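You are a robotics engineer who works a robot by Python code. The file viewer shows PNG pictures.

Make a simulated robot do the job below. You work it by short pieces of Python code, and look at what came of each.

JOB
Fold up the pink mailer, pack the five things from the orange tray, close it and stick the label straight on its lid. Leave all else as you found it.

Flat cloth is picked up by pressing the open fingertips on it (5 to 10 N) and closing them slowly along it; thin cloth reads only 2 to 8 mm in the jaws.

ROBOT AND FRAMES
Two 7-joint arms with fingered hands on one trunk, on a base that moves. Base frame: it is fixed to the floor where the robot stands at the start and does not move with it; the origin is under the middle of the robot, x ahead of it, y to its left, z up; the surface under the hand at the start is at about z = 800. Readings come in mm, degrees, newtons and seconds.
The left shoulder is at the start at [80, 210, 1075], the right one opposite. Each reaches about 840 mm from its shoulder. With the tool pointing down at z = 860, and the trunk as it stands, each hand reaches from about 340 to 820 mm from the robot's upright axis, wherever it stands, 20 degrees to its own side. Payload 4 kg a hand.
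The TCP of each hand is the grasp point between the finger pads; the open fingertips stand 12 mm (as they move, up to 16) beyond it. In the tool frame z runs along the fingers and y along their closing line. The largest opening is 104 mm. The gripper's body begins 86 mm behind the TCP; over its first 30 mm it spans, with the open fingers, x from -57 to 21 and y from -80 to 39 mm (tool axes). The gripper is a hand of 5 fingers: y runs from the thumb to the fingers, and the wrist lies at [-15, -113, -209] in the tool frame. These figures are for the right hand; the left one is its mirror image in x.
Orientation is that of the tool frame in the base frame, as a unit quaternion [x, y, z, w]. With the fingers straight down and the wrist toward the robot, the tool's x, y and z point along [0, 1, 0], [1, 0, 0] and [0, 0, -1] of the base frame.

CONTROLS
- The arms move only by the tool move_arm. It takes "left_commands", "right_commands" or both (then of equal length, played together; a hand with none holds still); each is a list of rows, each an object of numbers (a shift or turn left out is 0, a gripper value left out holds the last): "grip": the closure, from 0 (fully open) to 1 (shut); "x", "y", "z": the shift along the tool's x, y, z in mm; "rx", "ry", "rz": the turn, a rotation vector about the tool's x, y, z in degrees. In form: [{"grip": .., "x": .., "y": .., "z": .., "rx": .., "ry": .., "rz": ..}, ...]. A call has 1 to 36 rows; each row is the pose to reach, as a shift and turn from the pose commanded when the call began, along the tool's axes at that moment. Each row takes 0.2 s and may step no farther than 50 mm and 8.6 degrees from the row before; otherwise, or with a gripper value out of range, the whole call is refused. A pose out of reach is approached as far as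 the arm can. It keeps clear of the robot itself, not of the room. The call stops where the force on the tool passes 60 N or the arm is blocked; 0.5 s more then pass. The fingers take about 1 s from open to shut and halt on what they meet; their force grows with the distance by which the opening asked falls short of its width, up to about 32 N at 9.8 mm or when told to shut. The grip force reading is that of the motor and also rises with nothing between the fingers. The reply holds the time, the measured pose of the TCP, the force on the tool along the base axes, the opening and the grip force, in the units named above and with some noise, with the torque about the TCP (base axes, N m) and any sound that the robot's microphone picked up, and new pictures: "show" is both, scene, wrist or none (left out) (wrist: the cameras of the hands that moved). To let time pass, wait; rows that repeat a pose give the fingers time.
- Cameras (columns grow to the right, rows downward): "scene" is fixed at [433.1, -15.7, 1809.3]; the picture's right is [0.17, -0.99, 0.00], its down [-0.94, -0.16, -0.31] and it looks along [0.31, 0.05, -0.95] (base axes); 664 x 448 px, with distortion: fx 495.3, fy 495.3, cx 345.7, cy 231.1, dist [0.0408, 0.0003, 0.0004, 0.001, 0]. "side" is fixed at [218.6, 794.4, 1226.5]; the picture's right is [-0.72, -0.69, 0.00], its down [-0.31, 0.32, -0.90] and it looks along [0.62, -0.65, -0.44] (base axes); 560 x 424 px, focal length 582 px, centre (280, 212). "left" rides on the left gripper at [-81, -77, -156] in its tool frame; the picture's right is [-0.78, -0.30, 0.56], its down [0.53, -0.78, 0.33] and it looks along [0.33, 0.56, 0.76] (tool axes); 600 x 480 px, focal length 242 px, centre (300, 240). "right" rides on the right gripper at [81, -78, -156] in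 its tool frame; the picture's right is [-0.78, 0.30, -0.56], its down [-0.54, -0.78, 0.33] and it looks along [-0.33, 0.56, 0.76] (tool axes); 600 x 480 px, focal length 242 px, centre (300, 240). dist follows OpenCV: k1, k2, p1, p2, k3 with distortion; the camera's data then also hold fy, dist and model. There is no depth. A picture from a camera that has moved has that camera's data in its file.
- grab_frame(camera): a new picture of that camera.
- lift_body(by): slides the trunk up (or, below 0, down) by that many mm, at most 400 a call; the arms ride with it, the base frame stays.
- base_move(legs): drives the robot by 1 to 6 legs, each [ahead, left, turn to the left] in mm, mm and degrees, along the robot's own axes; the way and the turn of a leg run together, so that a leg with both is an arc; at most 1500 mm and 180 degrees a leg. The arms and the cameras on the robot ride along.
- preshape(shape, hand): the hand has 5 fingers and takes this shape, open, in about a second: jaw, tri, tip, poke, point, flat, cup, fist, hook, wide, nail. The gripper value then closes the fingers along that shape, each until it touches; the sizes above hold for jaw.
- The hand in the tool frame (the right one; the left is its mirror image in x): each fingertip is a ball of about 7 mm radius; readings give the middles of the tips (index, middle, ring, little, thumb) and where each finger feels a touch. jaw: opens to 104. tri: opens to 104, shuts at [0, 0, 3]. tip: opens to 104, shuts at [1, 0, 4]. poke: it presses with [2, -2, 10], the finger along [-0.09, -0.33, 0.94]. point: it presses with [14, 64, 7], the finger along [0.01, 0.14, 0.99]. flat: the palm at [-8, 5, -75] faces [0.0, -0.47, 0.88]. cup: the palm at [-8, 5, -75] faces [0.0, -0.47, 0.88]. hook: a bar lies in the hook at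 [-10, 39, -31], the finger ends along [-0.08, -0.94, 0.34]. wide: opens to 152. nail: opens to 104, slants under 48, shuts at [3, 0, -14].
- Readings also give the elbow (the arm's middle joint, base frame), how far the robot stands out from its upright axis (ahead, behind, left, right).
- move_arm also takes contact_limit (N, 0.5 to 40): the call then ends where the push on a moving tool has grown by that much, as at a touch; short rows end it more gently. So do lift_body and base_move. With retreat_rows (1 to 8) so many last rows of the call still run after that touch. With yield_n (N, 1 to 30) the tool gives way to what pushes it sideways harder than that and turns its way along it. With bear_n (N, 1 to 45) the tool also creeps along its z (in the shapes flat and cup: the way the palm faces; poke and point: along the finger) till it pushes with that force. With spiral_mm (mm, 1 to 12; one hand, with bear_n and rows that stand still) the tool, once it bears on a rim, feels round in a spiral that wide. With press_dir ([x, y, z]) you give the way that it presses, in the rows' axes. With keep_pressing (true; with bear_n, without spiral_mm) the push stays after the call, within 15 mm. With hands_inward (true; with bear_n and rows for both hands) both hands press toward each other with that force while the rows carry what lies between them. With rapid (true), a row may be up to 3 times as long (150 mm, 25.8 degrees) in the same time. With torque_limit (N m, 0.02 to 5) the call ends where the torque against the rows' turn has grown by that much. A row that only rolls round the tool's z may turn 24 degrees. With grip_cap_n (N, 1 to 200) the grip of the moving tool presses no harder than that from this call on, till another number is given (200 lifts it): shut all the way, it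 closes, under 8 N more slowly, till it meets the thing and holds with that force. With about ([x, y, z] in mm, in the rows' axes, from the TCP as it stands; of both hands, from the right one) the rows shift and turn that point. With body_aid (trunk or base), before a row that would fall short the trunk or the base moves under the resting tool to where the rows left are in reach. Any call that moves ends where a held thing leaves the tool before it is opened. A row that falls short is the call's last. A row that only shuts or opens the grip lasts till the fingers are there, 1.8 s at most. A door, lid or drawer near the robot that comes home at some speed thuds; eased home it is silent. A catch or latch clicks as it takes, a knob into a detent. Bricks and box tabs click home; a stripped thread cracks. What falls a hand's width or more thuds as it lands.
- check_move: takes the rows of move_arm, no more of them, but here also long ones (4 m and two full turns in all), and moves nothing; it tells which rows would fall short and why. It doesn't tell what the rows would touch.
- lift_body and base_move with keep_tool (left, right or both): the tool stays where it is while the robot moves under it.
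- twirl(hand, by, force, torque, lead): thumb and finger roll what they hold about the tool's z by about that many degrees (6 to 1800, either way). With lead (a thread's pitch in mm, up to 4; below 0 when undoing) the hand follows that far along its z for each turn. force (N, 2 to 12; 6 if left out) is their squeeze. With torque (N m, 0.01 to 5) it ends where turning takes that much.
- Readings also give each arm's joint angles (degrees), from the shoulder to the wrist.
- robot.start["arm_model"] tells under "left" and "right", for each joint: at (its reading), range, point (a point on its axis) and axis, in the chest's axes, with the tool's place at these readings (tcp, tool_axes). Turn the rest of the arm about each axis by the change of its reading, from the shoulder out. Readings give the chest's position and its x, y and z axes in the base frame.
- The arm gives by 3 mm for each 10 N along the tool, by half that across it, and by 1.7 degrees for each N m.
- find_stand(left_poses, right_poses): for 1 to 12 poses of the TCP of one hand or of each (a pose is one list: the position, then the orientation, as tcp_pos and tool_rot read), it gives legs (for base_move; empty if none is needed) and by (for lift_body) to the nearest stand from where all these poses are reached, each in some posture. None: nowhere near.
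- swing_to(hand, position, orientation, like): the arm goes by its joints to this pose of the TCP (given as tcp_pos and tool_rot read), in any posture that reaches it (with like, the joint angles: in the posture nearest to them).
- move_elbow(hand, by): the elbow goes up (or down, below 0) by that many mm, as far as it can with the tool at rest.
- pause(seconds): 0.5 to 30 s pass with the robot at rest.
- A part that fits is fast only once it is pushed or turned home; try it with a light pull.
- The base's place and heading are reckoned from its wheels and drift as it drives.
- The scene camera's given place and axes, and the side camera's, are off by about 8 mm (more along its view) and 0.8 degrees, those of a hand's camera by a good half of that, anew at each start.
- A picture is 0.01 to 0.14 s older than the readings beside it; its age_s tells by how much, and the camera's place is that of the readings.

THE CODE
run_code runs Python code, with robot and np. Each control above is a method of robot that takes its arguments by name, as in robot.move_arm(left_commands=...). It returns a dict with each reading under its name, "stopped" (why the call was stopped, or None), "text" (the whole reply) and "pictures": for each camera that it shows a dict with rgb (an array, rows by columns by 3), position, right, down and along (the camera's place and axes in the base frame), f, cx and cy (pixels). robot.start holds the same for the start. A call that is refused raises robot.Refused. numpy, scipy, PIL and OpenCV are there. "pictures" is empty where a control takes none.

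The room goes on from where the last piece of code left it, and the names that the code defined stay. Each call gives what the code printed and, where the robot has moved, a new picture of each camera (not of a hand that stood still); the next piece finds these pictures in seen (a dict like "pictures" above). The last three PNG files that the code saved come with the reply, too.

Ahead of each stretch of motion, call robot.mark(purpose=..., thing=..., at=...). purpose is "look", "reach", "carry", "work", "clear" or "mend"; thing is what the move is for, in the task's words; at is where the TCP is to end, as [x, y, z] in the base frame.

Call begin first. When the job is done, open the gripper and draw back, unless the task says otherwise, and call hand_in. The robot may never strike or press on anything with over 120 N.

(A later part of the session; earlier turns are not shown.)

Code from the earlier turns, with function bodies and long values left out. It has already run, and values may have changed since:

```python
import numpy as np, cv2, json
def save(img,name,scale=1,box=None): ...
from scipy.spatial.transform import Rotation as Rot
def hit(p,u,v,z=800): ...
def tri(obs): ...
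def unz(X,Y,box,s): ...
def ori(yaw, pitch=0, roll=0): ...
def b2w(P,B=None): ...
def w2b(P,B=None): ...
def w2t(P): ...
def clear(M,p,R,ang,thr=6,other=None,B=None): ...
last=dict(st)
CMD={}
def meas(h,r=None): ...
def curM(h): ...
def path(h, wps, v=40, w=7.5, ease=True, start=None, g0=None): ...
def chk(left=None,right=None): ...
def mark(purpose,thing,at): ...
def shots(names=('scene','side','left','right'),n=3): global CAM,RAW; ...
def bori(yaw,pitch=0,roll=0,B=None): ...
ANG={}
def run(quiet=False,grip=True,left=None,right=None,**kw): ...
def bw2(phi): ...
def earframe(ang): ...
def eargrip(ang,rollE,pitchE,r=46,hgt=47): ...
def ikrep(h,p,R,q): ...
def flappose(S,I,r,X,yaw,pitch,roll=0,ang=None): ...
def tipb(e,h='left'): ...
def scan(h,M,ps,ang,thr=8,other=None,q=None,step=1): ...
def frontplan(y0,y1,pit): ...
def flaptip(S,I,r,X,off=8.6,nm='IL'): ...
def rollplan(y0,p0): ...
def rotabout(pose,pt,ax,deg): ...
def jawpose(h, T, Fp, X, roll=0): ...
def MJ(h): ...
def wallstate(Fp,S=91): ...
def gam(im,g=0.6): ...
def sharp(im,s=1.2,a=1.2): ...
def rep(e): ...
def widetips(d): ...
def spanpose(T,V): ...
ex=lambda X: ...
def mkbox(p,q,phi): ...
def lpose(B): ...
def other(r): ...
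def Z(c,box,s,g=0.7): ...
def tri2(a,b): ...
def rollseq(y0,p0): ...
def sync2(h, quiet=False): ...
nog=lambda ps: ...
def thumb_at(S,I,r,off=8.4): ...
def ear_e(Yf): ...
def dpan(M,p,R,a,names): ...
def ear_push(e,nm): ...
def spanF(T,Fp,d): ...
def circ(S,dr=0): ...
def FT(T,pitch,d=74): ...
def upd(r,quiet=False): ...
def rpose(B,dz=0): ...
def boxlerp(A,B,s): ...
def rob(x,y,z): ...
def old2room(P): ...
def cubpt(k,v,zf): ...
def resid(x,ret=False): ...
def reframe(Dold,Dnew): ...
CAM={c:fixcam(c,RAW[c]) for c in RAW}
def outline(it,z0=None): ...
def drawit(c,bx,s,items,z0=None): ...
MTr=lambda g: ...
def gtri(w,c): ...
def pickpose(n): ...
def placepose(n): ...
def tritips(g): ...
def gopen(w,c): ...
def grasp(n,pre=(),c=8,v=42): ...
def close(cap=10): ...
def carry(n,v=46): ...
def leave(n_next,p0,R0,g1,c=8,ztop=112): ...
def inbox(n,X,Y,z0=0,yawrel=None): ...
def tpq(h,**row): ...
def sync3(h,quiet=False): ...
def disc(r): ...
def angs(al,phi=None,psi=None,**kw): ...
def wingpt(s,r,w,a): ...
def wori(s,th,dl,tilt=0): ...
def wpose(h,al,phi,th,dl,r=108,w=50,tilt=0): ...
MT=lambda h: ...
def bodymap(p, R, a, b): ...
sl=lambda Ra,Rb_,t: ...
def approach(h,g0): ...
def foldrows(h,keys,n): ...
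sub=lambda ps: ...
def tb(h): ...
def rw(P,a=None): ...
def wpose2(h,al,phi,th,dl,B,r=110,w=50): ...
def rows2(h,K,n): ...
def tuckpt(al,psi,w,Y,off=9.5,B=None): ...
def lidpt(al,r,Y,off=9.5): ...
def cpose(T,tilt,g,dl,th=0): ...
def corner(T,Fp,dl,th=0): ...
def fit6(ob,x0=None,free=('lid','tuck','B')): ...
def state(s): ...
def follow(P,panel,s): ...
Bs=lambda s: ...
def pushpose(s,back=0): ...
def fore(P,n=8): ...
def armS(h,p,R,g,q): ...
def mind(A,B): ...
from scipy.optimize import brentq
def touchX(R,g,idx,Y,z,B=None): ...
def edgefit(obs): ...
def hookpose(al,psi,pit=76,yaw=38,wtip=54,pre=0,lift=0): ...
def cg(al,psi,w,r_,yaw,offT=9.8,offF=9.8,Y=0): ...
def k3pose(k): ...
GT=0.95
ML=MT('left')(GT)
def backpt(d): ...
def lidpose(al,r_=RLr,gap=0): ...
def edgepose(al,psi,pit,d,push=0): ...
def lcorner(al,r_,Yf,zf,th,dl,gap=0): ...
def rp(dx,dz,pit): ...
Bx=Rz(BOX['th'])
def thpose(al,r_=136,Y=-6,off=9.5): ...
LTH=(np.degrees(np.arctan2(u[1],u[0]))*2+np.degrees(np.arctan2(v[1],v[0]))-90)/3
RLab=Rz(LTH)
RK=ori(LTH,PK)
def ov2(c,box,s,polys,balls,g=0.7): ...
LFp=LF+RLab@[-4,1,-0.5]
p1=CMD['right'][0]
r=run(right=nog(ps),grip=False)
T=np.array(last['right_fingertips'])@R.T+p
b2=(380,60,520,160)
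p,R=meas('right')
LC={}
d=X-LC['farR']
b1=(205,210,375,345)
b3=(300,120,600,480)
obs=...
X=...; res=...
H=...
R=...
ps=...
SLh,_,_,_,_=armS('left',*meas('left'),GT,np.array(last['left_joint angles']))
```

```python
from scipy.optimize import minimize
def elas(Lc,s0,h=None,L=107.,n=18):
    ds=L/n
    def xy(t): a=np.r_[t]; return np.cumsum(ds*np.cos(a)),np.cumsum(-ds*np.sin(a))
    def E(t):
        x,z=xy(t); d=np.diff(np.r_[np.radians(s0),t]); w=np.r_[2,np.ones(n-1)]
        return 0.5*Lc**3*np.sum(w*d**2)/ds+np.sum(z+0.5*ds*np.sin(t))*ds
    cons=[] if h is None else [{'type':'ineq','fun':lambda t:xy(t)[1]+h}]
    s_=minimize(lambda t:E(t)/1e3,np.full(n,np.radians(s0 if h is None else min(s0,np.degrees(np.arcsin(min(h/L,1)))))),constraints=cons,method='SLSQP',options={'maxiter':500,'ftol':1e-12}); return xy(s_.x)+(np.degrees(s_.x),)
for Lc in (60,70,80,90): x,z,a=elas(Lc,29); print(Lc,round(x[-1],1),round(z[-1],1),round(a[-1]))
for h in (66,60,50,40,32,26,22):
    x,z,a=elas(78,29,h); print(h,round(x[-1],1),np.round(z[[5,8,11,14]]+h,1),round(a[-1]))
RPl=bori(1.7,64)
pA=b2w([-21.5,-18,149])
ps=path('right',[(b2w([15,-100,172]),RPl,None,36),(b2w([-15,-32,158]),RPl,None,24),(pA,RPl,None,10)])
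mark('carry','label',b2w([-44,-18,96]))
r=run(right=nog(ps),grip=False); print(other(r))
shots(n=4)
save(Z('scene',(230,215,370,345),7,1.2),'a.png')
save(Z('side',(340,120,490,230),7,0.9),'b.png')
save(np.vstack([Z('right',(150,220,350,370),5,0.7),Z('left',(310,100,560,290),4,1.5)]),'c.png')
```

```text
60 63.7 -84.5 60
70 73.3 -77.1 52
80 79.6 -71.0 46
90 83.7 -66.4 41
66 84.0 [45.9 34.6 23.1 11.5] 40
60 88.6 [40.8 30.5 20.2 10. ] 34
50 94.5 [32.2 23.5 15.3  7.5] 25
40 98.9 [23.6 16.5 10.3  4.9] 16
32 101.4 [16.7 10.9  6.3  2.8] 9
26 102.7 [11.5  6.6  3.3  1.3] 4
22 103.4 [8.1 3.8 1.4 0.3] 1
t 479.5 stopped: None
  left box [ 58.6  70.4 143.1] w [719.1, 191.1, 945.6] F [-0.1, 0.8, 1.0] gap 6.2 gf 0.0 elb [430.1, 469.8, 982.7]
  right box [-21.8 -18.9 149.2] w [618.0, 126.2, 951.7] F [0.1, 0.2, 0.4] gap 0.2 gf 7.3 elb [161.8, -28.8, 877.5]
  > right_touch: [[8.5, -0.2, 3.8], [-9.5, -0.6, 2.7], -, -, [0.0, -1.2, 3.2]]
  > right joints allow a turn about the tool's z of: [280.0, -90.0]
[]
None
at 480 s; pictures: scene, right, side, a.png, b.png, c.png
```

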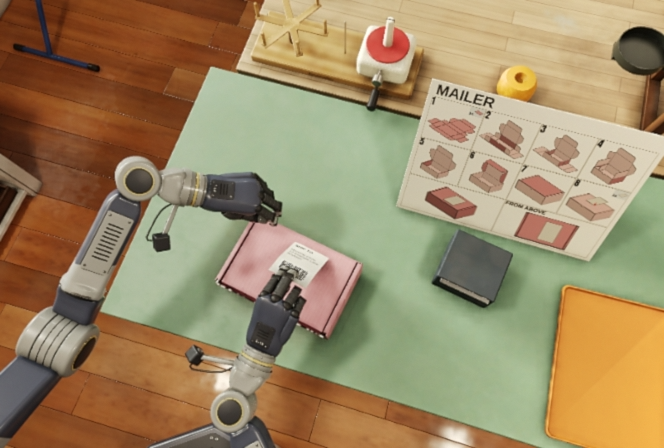

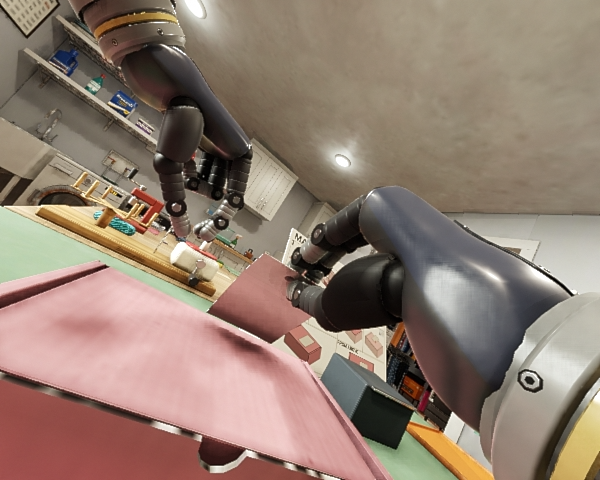

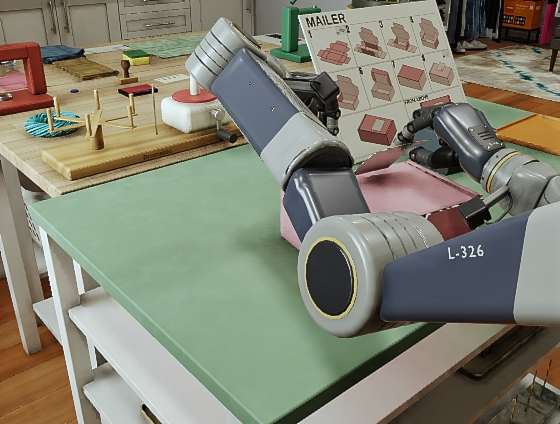

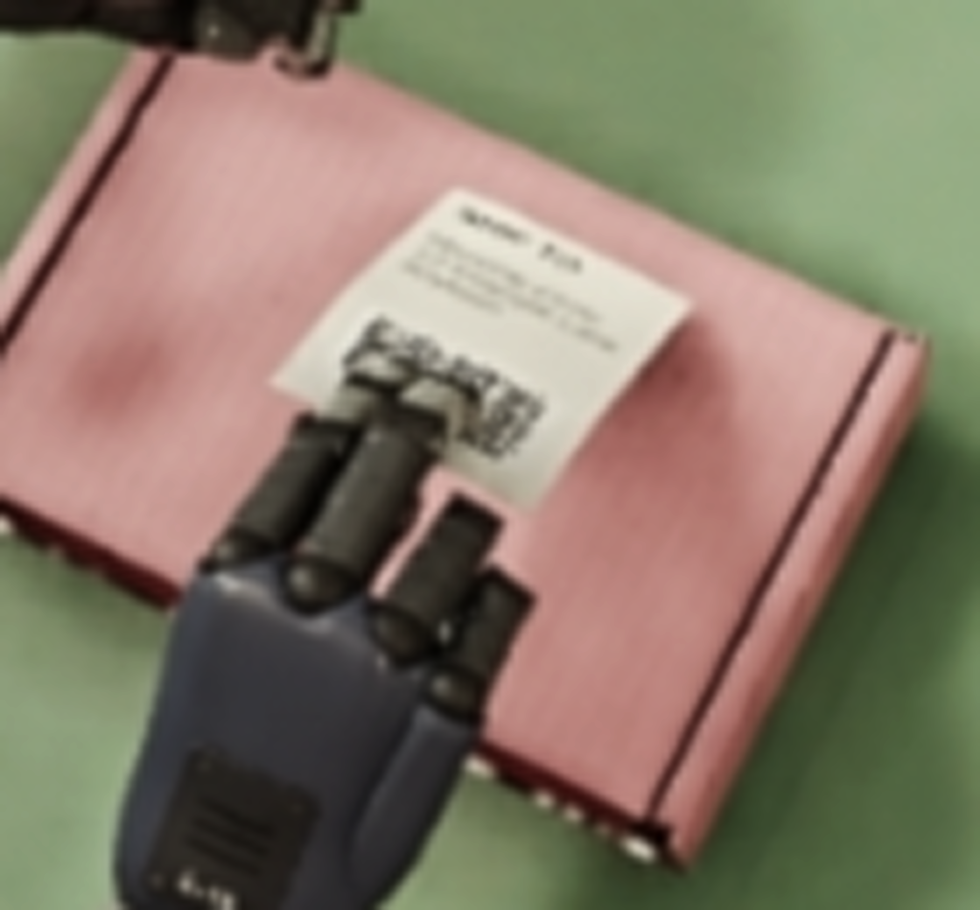

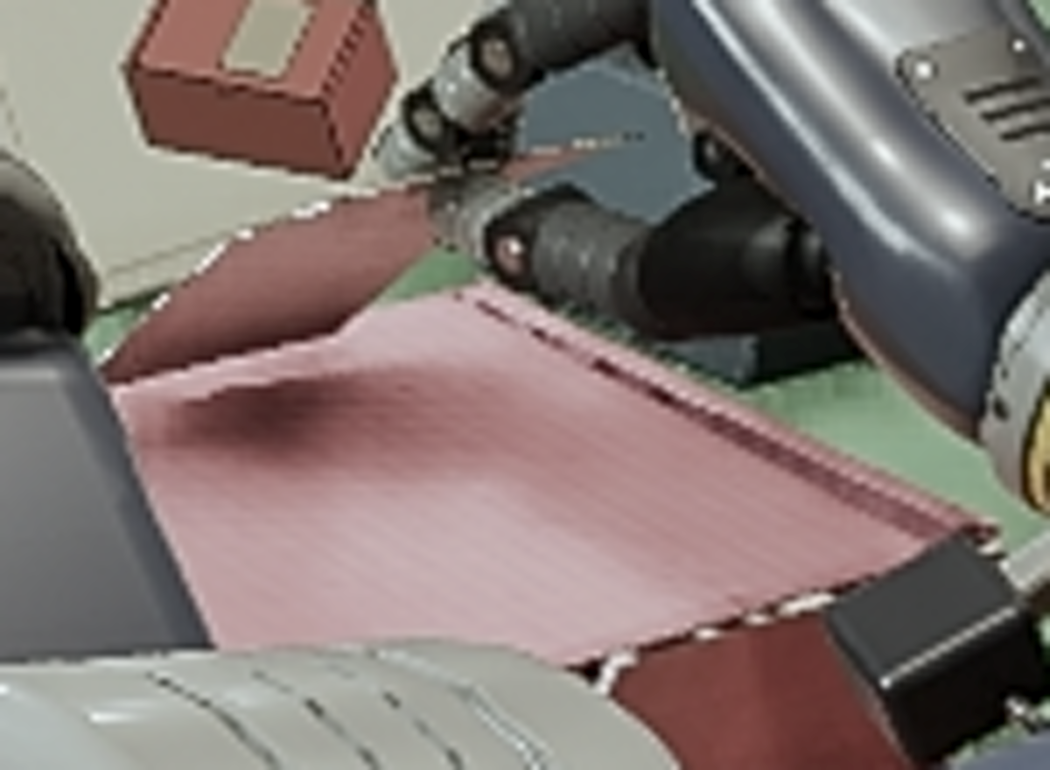

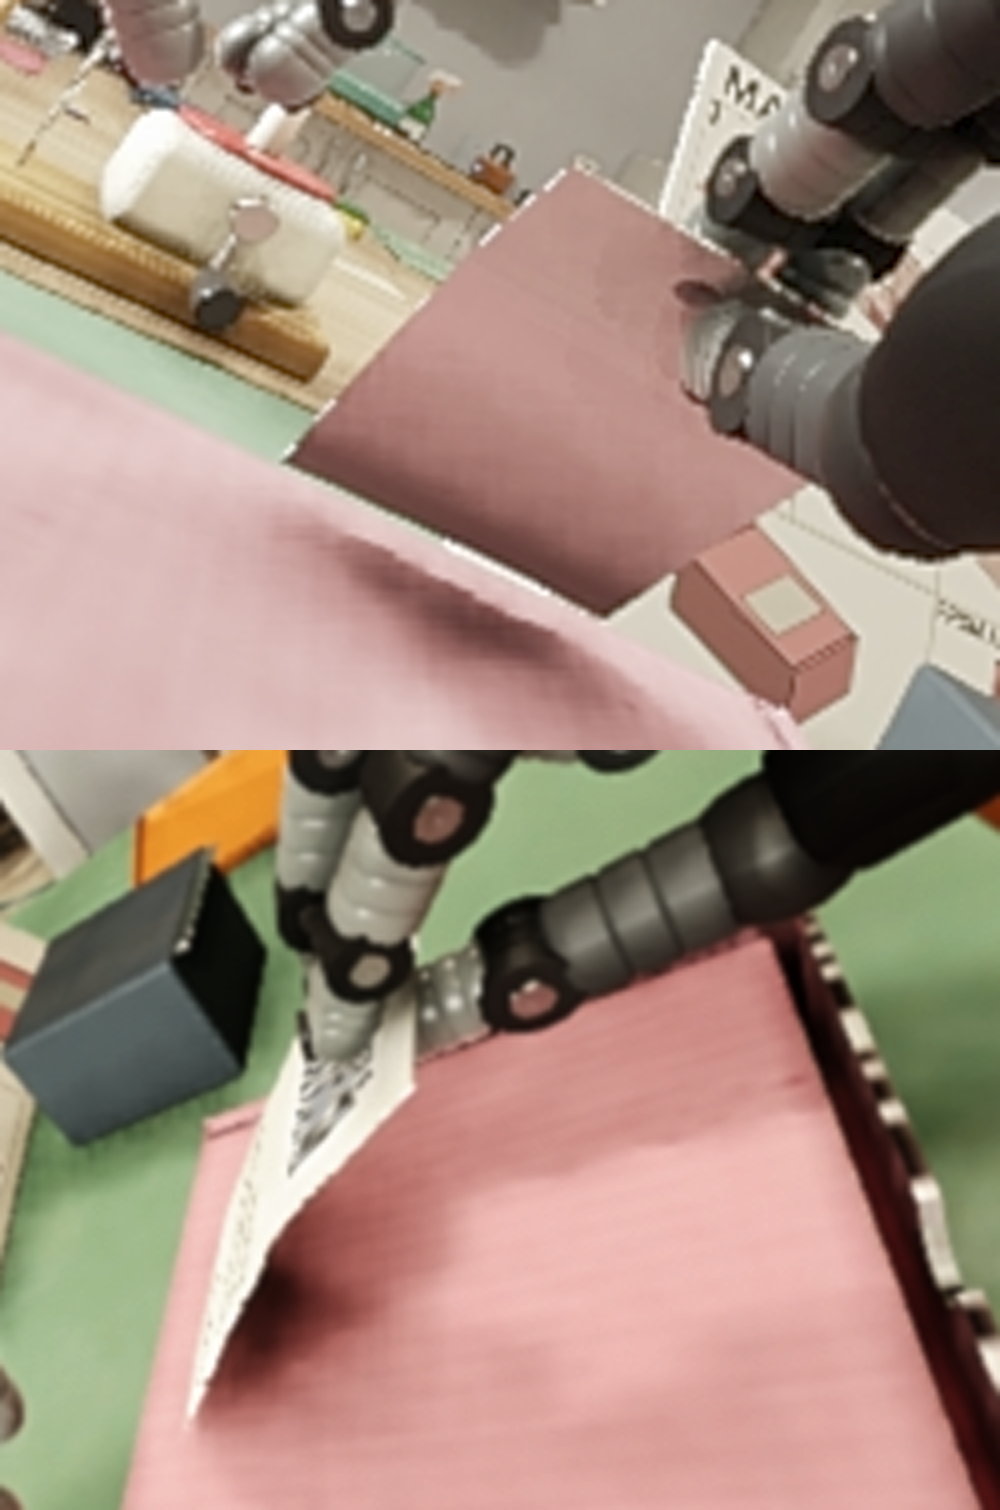

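```python
b1=(230,215,370,345); b2=(340,120,490,230); b3=(150,220,350,370); b4=(310,100,560,290)
obs={'farL':[('scene',453,187,b1,7),('right',284,461,b3,5),('left',191,1424-750,b4,4)],
     'farR':[('scene',693,302,b1,7),('side',335,334,b2,7),('right',606,616,b3,5)],
     'nearL':[('scene',269,384,b1,7),('right',574,166,b3,5),('left',415,1088-750,b4,4)],
     'nearR':[('scene',528,512,b1,7),('side',645,134,b2,7)]}
for k,o in obs.items():
    X,res=tri([(CAM[c],*unz(u,v,bx,s)) for c,u,v,bx,s in o]); LC[k]=w2b(X); print(k,np.round(LC[k],1),res)
for k,z in (('farL',81),('farR',81),('nearL',155),('nearR',155)):
    c,u,v,bx,s=obs[k][0]; print(k,np.round(w2b(hit(CAM['scene'],*unz(u,v,bx,s),802.5+z)),1))
for u,v in ((350,72),(620,203),(885,332)): print('hinge',np.round(w2b(hit(CAM['scene'],*unz(u,v,b1,7),802.5+75)),1))
p,R=meas('right'); print(np.round(np.degrees(Rot.from_matrix(R@CMD['right'][1].T).as_rotvec()),2))
```

```text
farL [55.9 16.7 78.4] [array([0.6, 0.5]), array([-2.3, -1.1]), array([-0.1, -0.9])]
farR [ 56.4 -59.   79.4] [array([ 0.2, -0. ]), array([0.8, 0.2]), array([-1.1, -1. ])]
nearL [-28.7  17.2 151.7] [array([0.4, 0.2]), array([-1.6, -0.8]), array([ 0.2, -0.8])]
nearR [-28.6 -57.5 153.4] [array([-0.1, -0.2]), array([0.3, 0.1])]
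farL [55.7 17.8 81. ]
farR [ 55.8 -58.8  81. ]
nearL [-29.2  17.2 155. ]
nearR [-29.2 -58.  155. ]
hinge [74.6 62.5 75. ]
hinge [ 74.  -25.8  75. ]
hinge [  73.4 -110.3   75. ]
[0.1 0.1 0.1]
at 480 s; pictures: none, as the robot has not moved
```

```python
Yc=-17.0
wp=[(b2w([-21.5,Yc,143]),RPl,None,5),(b2w([-30.5,Yc,134]),RPl,None,6),(b2w([-37,Yc,124]),RPl,None,7),(b2w([-41.5,Yc,114]),RPl,None,8),(b2w([-44,Yc,106]),RPl,None,8),(b2w([-46,Yc,94]),RPl,None,7)]
psR=path('right',wp)
Rl=CMD['left'][1]
psL=path('left',[(b2w([52,38,110]),Rl,None,5)])
print(len(psR),len(psL))
SLh,_,_,_,_=armS('left',psL[-1][0],Rl,GT,np.array(last['left_joint angles'])); SRh,_,_,_,_=armS('right',psR[-1][0],RPl,1.0,np.array(last['right_joint angles']))
print(mind(SLh,SRh), clear(curM('right'),psR[-1][0],RPl,angs(-2,89,88),thr=20), clear(ML,psL[-1][0],Rl,angs(-2,89,88),thr=30))
mark('carry','label',psR[-1][0])
r=run(left=nog(psL),right=nog(psR),grip=False); print(other(r))
shots(n=4)
save(Z('scene',(230,215,370,345),7,1.2),'a.png')
save(Z('side',(340,120,490,230),7,0.9),'b.png')
save(np.vstack([Z('right',(150,180,350,330),5,0.7),Z('left',(290,100,540,330),4,1.5)]),'c.png')
```

```text
11 11
81 F-th2:11 lid-th3:10 tuck-th2:14 lid-th3:22
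t 482.2 stopped: None
  left box [ 51.9  38.2 110.2] w [704.1, 161.8, 912.7] F [-0.3, 0.3, 0.3] gap 6.2 gf 0.0 elb [416.9, 456.4, 965.1]
  right box [-46.6 -16.8  94. ] w [594.6, 134.7, 896.5] F [-0.3, 0.6, 0.6] gap 0.2 gf 6.9 elb [131.5, -19.5, 858.1]
  > right_touch: [[8.8, -0.1, 2.3], [-9.0, 0.0, 3.3], -, -, [0.4, -0.7, 2.9]]
  > left joints allow a turn about the tool's z of: [30.0, -150.0]
  > right joints allow a turn about the tool's z of: [270.0, -110.0]
[]
None
at 482 s; pictures: scene, right, left, side, a.png, b.png, c.png
```

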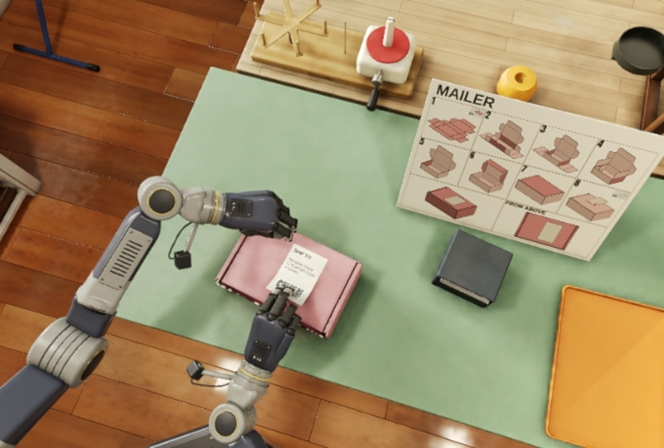

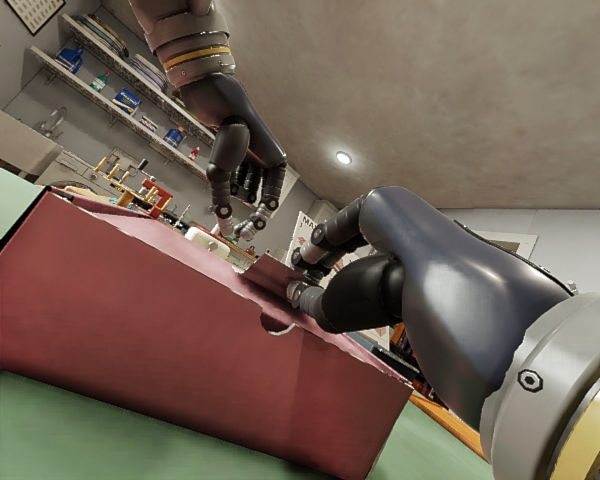

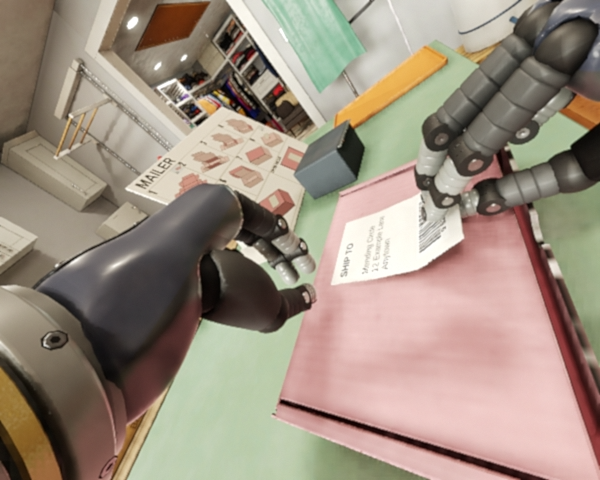

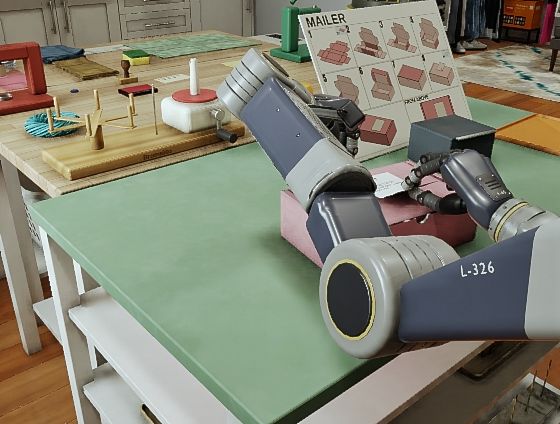

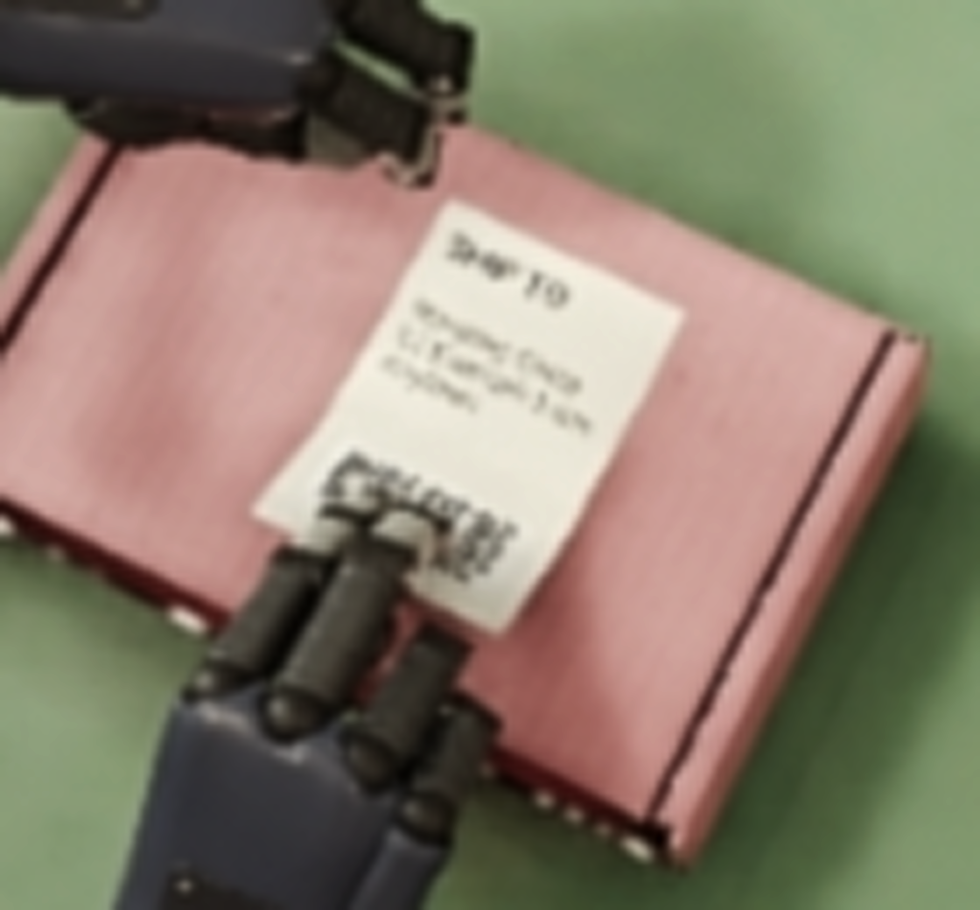

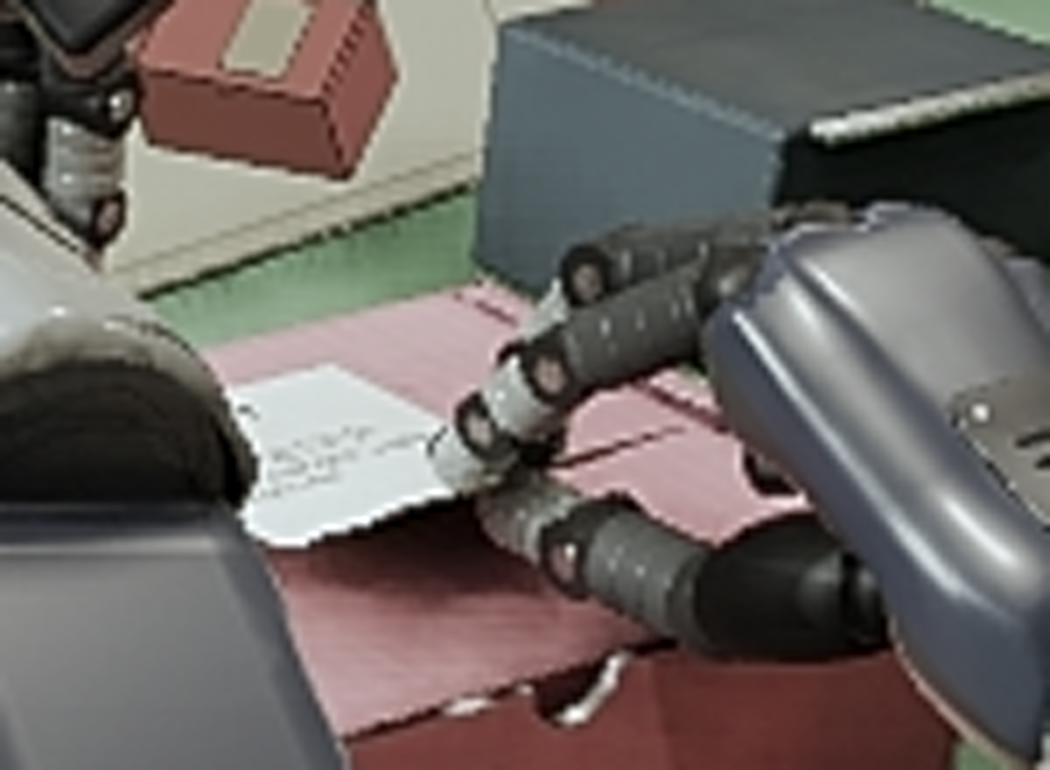

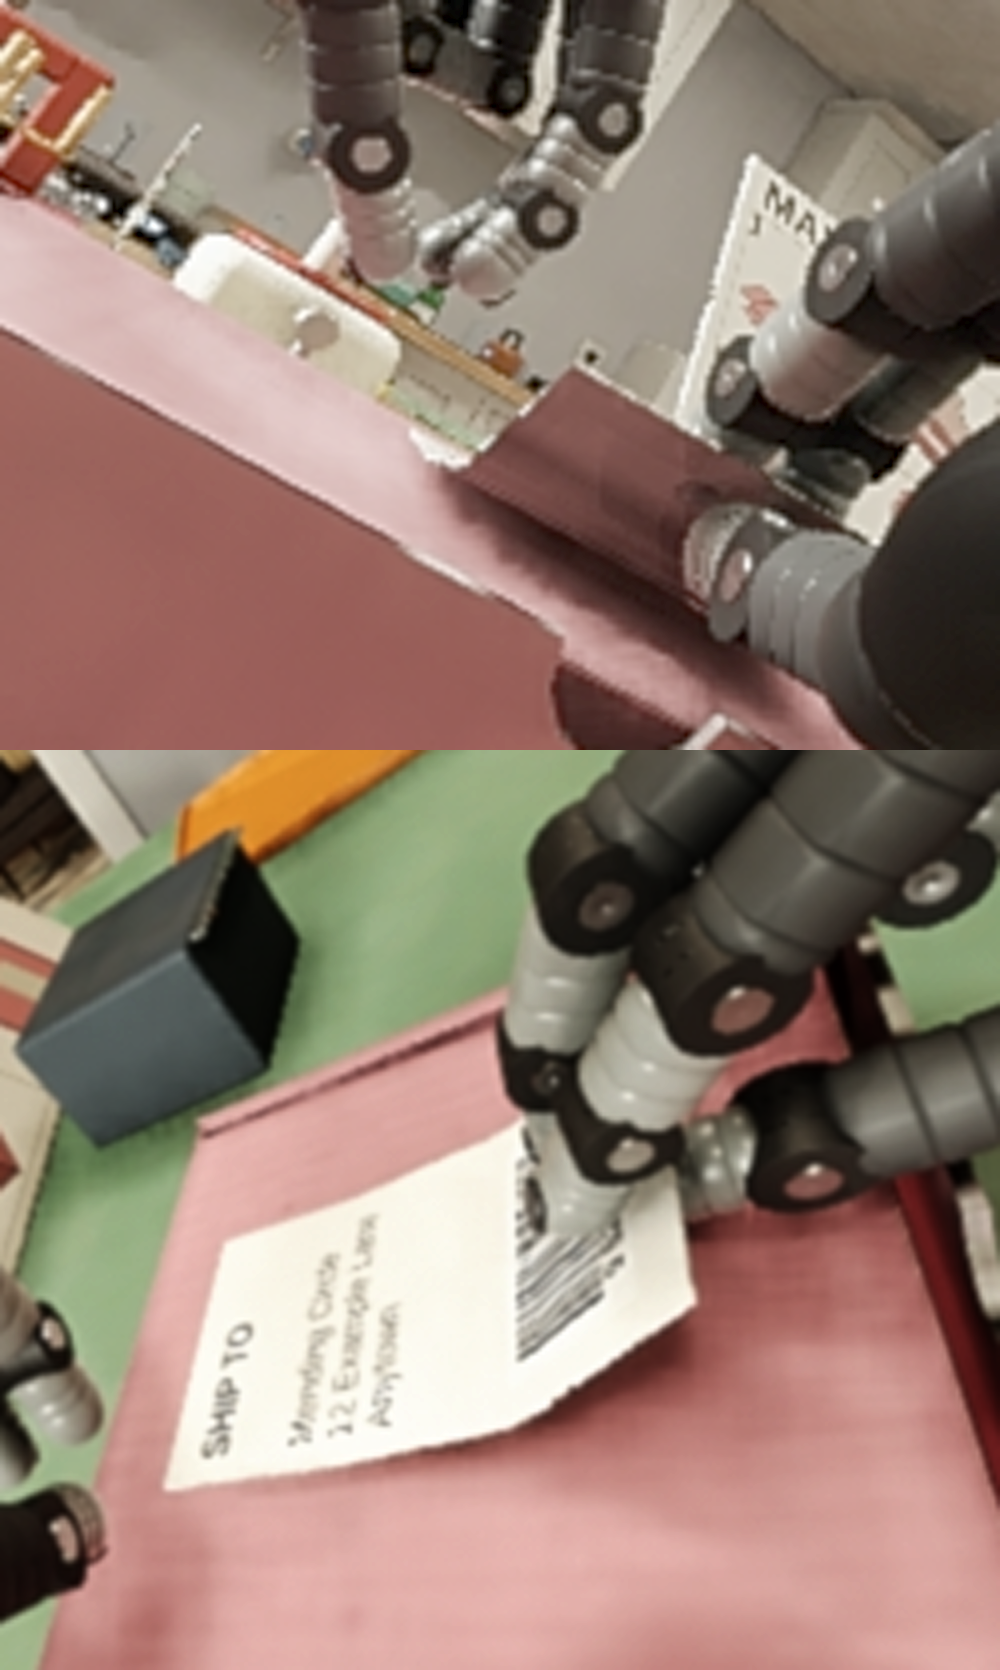

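```python
b1=(230,215,370,345); b4=(290,100,540,330)
for k,(u,v,z) in {'farL':(452,198,74.5),'farR':(686,311,74.5),'midL':(345,383,72.5),'midR':(600,478,72.5),'nearL':(250,515,99.5),'nearR':(500,636,99.5)}.items():
    print(k,np.round(w2b(hit(CAM['scene'],*unz(u,v,b1,7),802.5+z)),1))
for k,(u,v,z) in {'farL':(164,1488,73),'farR':(224,1241,73),'midL':(380,1459,71),'midR':(420,1165,71),'hingeR':(200,1135,73.5),'hingeM':(110,1440,73.5),'sideR1':(300,1097,72.5),'sideR2':(480,1024,70)}.items():
    print(k,np.round(w2b(hit(CAM['left'],*unz(u,v-750,b4,4),802.5+z)),1))
```

```text
farL [54.2 18.  74.5]
farR [ 54.1 -57.2  74.5]
midL [-6.7 19.6 72.5]
midR [  0.9 -57.3  72.5]
nearL [-54.6  18.4  99.5]
nearR [-53.6 -57.5  99.5]
farL [53.8 20.1 73. ]
farR [ 54.  -56.6  73. ]
midL [ 4.5 19.1 71. ]
midR [  1.5 -63.   71. ]
hingeR [  73.9 -110.7   73.5]
hingeM [74.1  4.1 73.5]
sideR1 [  39.2 -110.    72.5]
sideR2 [ -11.2 -112.6   70. ]
at 482 s; pictures: none, as the robot has not moved
```

```python
Rl=CMD['left'][1]; thL=np.array(last['left_fingertips'][4])
lt=lambda X,Y,z: b2w([X,Y,z])-Rl@thL
ps=path('left',[(lt(45,-12,92),Rl,None,18),(lt(45,-18,83),Rl,None,6)])
SLh,_,_,_,_=armS('left',ps[-1][0],Rl,GT,np.array(last['left_joint angles'])); print(mind(SLh,SRh))
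mark('work','label',lt(45,-18,81))
r=run(left=nog(ps),grip=False)
dn=(Rl.T@np.array([0,0,-1.])).tolist()
r=run(left=[(CMD['left'][0],Rl,None)]*3,grip=False,bear_n=8,press_dir=dn,keep_pressing=True); print(other(r)); tb('left'); tb('right')
shots(n=2)
save(Z('scene',(230,215,370,345),7,1.2),'a.png')
save(Z('left',(280,120,530,350),4,1.5),'b.png')
```

```text
51
t 483.8 stopped: None
  left box [ 48.1 -26.1  90.9] w [683.5, 100.8, 893.4] F [0.1, -0.2, -0.3] gap 6.5 gf 0.0 elb [407.4, 427.0, 958.8]
  right box [-46.6 -17.1  94.1] w [594.5, 134.5, 896.6] F [0.2, 0.7, 0.5] gap 0.2 gf 7.2 elb [130.1, -18.9, 860.7]
  > right_touch: [[8.3, 0.6, 2.7], [-8.9, -1.3, 2.6], -, -, [0.3, -1.2, 2.6]]
  > left joints allow a turn about the tool's z of: [20.0, -140.0]
t 484.9 stopped: None
  left box [ 47.8 -25.5  88.2] w [683.4, 101.4, 890.7] F [-0.5, 0.8, 7.0] gap 4.8 gf 0.1 elb [408.5, 426.1, 959.6]
  right box [-46.8 -17.2  94.1] w [594.3, 134.4, 896.6] F [0.5, -1.0, -0.9] gap 0.2 gf 7.5 elb [127.1, -17.5, 863.7]
  > left_mean force: [-0.36, 1.62, 4.44]
  > left_still pressing with: 8
  > left_touch: [-, -, -, -, [-4.4, -11.3, 12.4]]
  > right_mean force: [0.34, -0.32, -0.49]
  > right_touch: [[8.9, -0.2, 3.4], [-9.3, -1.5, 2.9], -, -, [-0.1, -0.8, 2.9]]
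  > left joints allow a turn about the tool's z of: [20.0, -140.0]
[]
None
left tips [[44.1, -37.9, 88.9], [60.5, -31.4, 88.7], [45.0, -20.0, 82.3]] F box [-0.7  0.6  7. ] touch [None, None, None, None, [-4.4, -11.3, 12.4]]
right tips [[-41.8, -7.9, 95.5], [-40.8, -26.2, 97.2], [-48.6, -18.0, 86.4]] F box [ 0.7 -0.8 -0.9] touch [[8.9, -0.2, 3.4], [-9.3, -1.5, 2.9], None, None, [-0.1, -0.8, 2.9]]
at 485 s; pictures: scene, left, side, a.png, b.png
```

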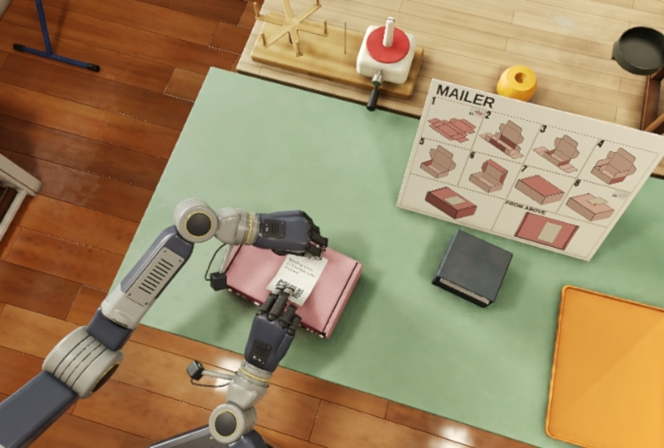

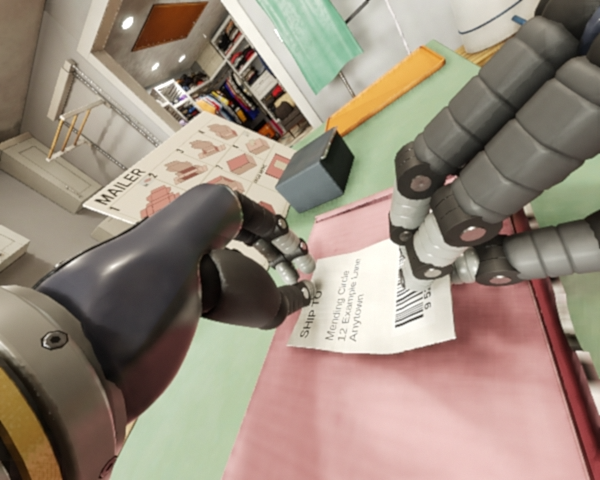

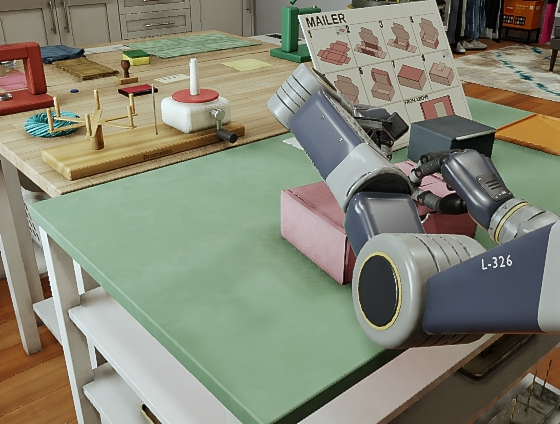

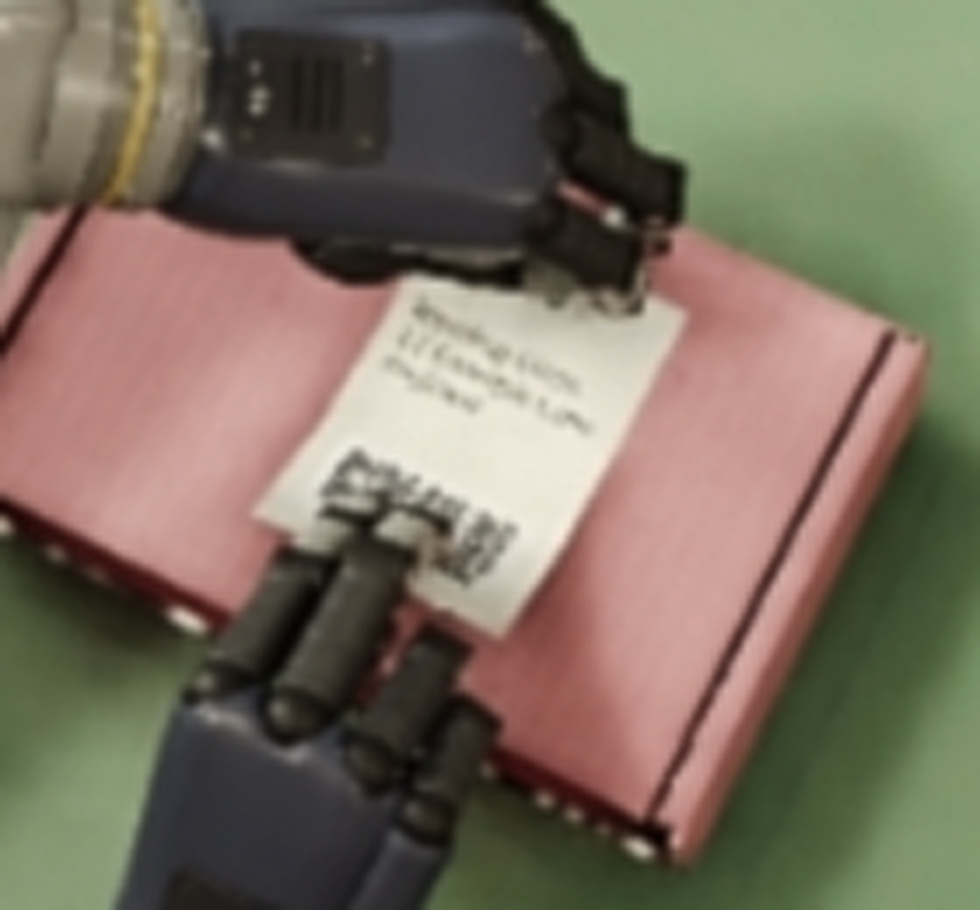

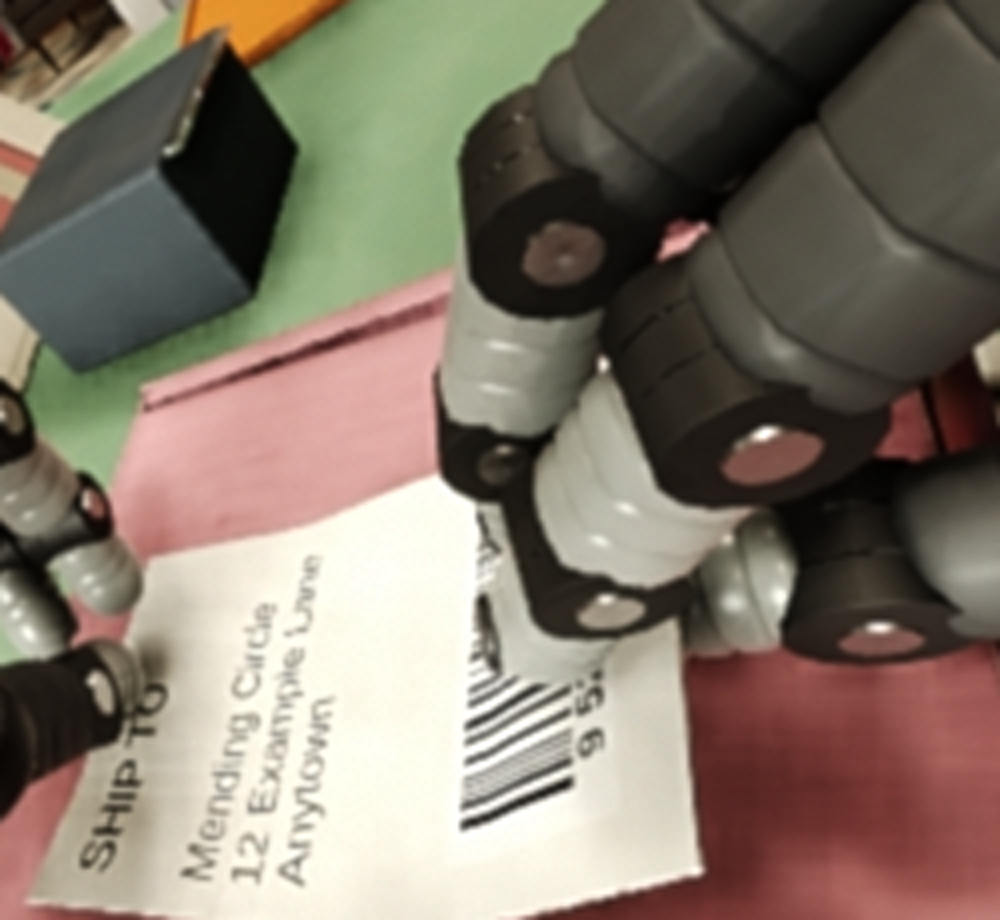

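```python
a=angs(-2.5,89,88); ANG.update(a)
RS=bori(0,48)
def stoppose(Y,z,gap,R=RS):
    f=lambda X: dpan(MTr(GT),b2w([X,Y,z]),R,a,['F'])[0][0]-gap
    X=brentq(f,-130,-96); return b2w([X,Y,z])
qL=np.array(last['left_joint angles']); qR=np.array(last['right_joint angles'])
for Y,z in ((-22,38),(-35,38),(-50,38)):
    pS=stoppose(Y,z,2.5); SR_,q,e,ea,P=armS('right',pS,RS,GT,qR)
    Q=w2t(SR_[:,:3]); d=np.linalg.norm(np.maximum(0,np.c_[-Q[:,0],-Q[:,1],Q[:,2]]),axis=1)-SR_[:,3]
    out=[]
    for X in (0,-30,-55):
        SL_,q2,e2,ea2,P2=armS('left',lt(X,-19,79),Rl,GT,qL); out.append((mind(SL_,SR_),e2))
    print(np.round(w2b(pS),1),np.round(q),e,'table',round(d.min()),out,clear(MTr(GT),pS,RS,a,thr=10))
pS=stoppose(-35,38,2.5)
wp=[(b2w([-46.5,Yc,98.5]),RPl,0.86,2),(b2w([-72,Yc,102]),RPl,0.86,10),(b2w([-108,-22,100]),bori(1,60),0.88,20),(b2w([-120,-30,70]),bori(0,53),0.93,20),(pS+Bx@[-8,0,3],RS,GT,18),(pS,RS,GT,5)]
psR=path('right',wp)
q=scan('right',MTr,psR,a,thr=9); chk(right=psR)
```

```text
[-104.2  -22.    38. ] [  42.    7.  -84.   99.  115.   44. -109.] 0.0 table 23 [(78, np.float64(0.0)), (52, np.float64(0.0)), (29, np.float64(0.0))] F-mf2:3
[-104.2  -35.    38. ] [  54.   10.  -96.  100.  117.   45. -108.] 0.0 table 23 [(80, np.float64(0.0)), (53, np.float64(0.0)), (31, np.float64(0.0))] F-mf2:3
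[-104.2  -50.    38. ] [  58.   16. -103.  101.  120.   48. -105.] 0.0 table 23 [(83, np.float64(0.0)), (57, np.float64(0.0)), (35, np.float64(0.0))] F-mf2:3
0 [-46, -17, 95] [26, 21, -73, 89, 99, 44, -86]  
1 [-46, -17, 97] [22, 17, -64, 89, 96, 40, -87]  lid-th3:8
2 [-48, -17, 99] [18, 15, -59, 90, 94, 38, -88]  lid-th3:8
3 [-58, -17, 100] [16, 12, -55, 92, 92, 36, -89]  F-th2:9
4 [-68, -17, 101] [15, 9, -52, 94, 91, 35, -90]  F-th3:9
5 [-83, -18, 101] [14, 5, -50, 97, 92, 34, -94]  F-th3:6
6 [-102, -21, 100] [13, 1, -49, 101, 95, 34, -100]  
7 [-113, -25, 88] [13, -2, -49, 103, 100, 34, -106]  
8 [-120, -30, 70] [13, -4, -48, 104, 105, 35, -111]  
9 [-116, -33, 54] [13, -3, -46, 103, 110, 35, -114]  
10 [-111, -35, 41] [12, -2, -45, 101, 113, 35, -116]  
11 [-107, -35, 39] [12, -1, -45, 100, 113, 35, -115]  F-mf2:5
12 [-104, -35, 38] [11, 0, -44, 100, 113, 35, -115]  F-mf2:3
check: every row is in reach
right fingertips at the last pose, as now bent (base frame): [[542.0, 139.0, 841.0], [538.0, 122.0, 841.0], [478.0, 122.0, 880.0], [470.0, 112.0, 883.0], [531.0, 133.0, 834.0]]
at 485 s; pictures: scene, side
```

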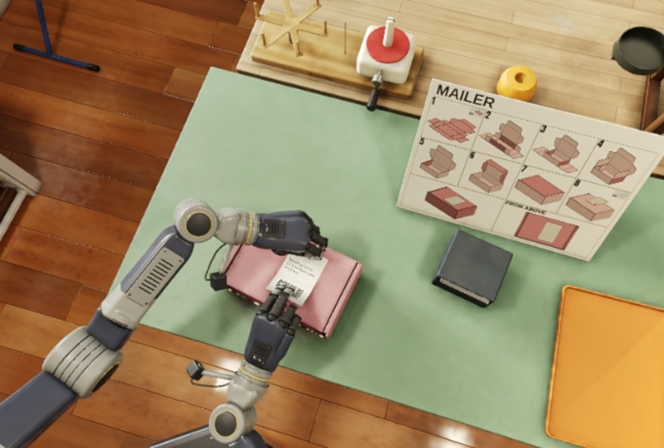

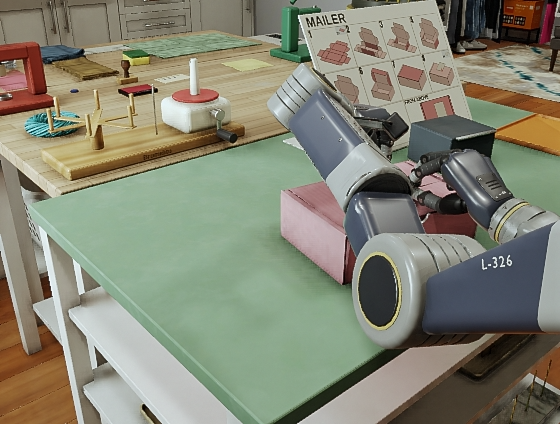

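```python
psR=path('right',[(b2w([-46.5,Yc,98.5]),RPl,0.86,2.2),(b2w([-60,Yc,101]),RPl,0.86,7),(b2w([-84,-18,102]),bori(1.4,62),0.86,14)])
mark('clear','label',psR[-1][0])
r=run(right=psR); print(other(r)); tb('left'); tb('right')
shots(n=2)
save(Z('scene',(230,215,370,345),7,1.2),'a.png')
save(Z('left',(280,150,530,380),4,1.5),'b.png')
save(Z('right',(130,180,350,340),4,0.7),'c.png')
```

```text
t 487.6 stopped: None
  left box [ 47.4 -28.   90.3] w [682.3, 99.2, 892.8] F [-4.0, 0.7, 8.2] gap 7.1 gf 0.1 elb [406.7, 428.8, 958.1]
  right box [-85.3 -18.4 100.8] w [556.9, 143.4, 903.3] F [-0.5, 0.0, 0.1] gap 16.5 gf 0.1 elb [97.6, -8.4, 851.7]
  > left_still pressing with: 8
  > left_touch: [-, -, -, -, [-3.9, -13.3, 11.8]]
  > right_touch: [-, -, -, -, [0.2, -9.9, 1.1]]
  > right joints allow a turn about the tool's z of: [270.0, -100.0]
[]
None
left tips [[43.7, -40.3, 91.0], [60.1, -33.9, 90.8], [44.4, -21.3, 84.1]] F box [-4.  -0.4  8.2] touch [None, None, None, None, [-3.9, -13.3, 11.8]]
right tips [[-76.3, -9.2, 111.3], [-74.7, -27.0, 111.1], [-90.8, -18.3, 84.5]] F box [-0.5 -0.1  0.1] touch [None, None, None, None, [0.2, -9.9, 1.1]]
at 488 s; pictures: scene, right, side, a.png, b.png, c.png
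```

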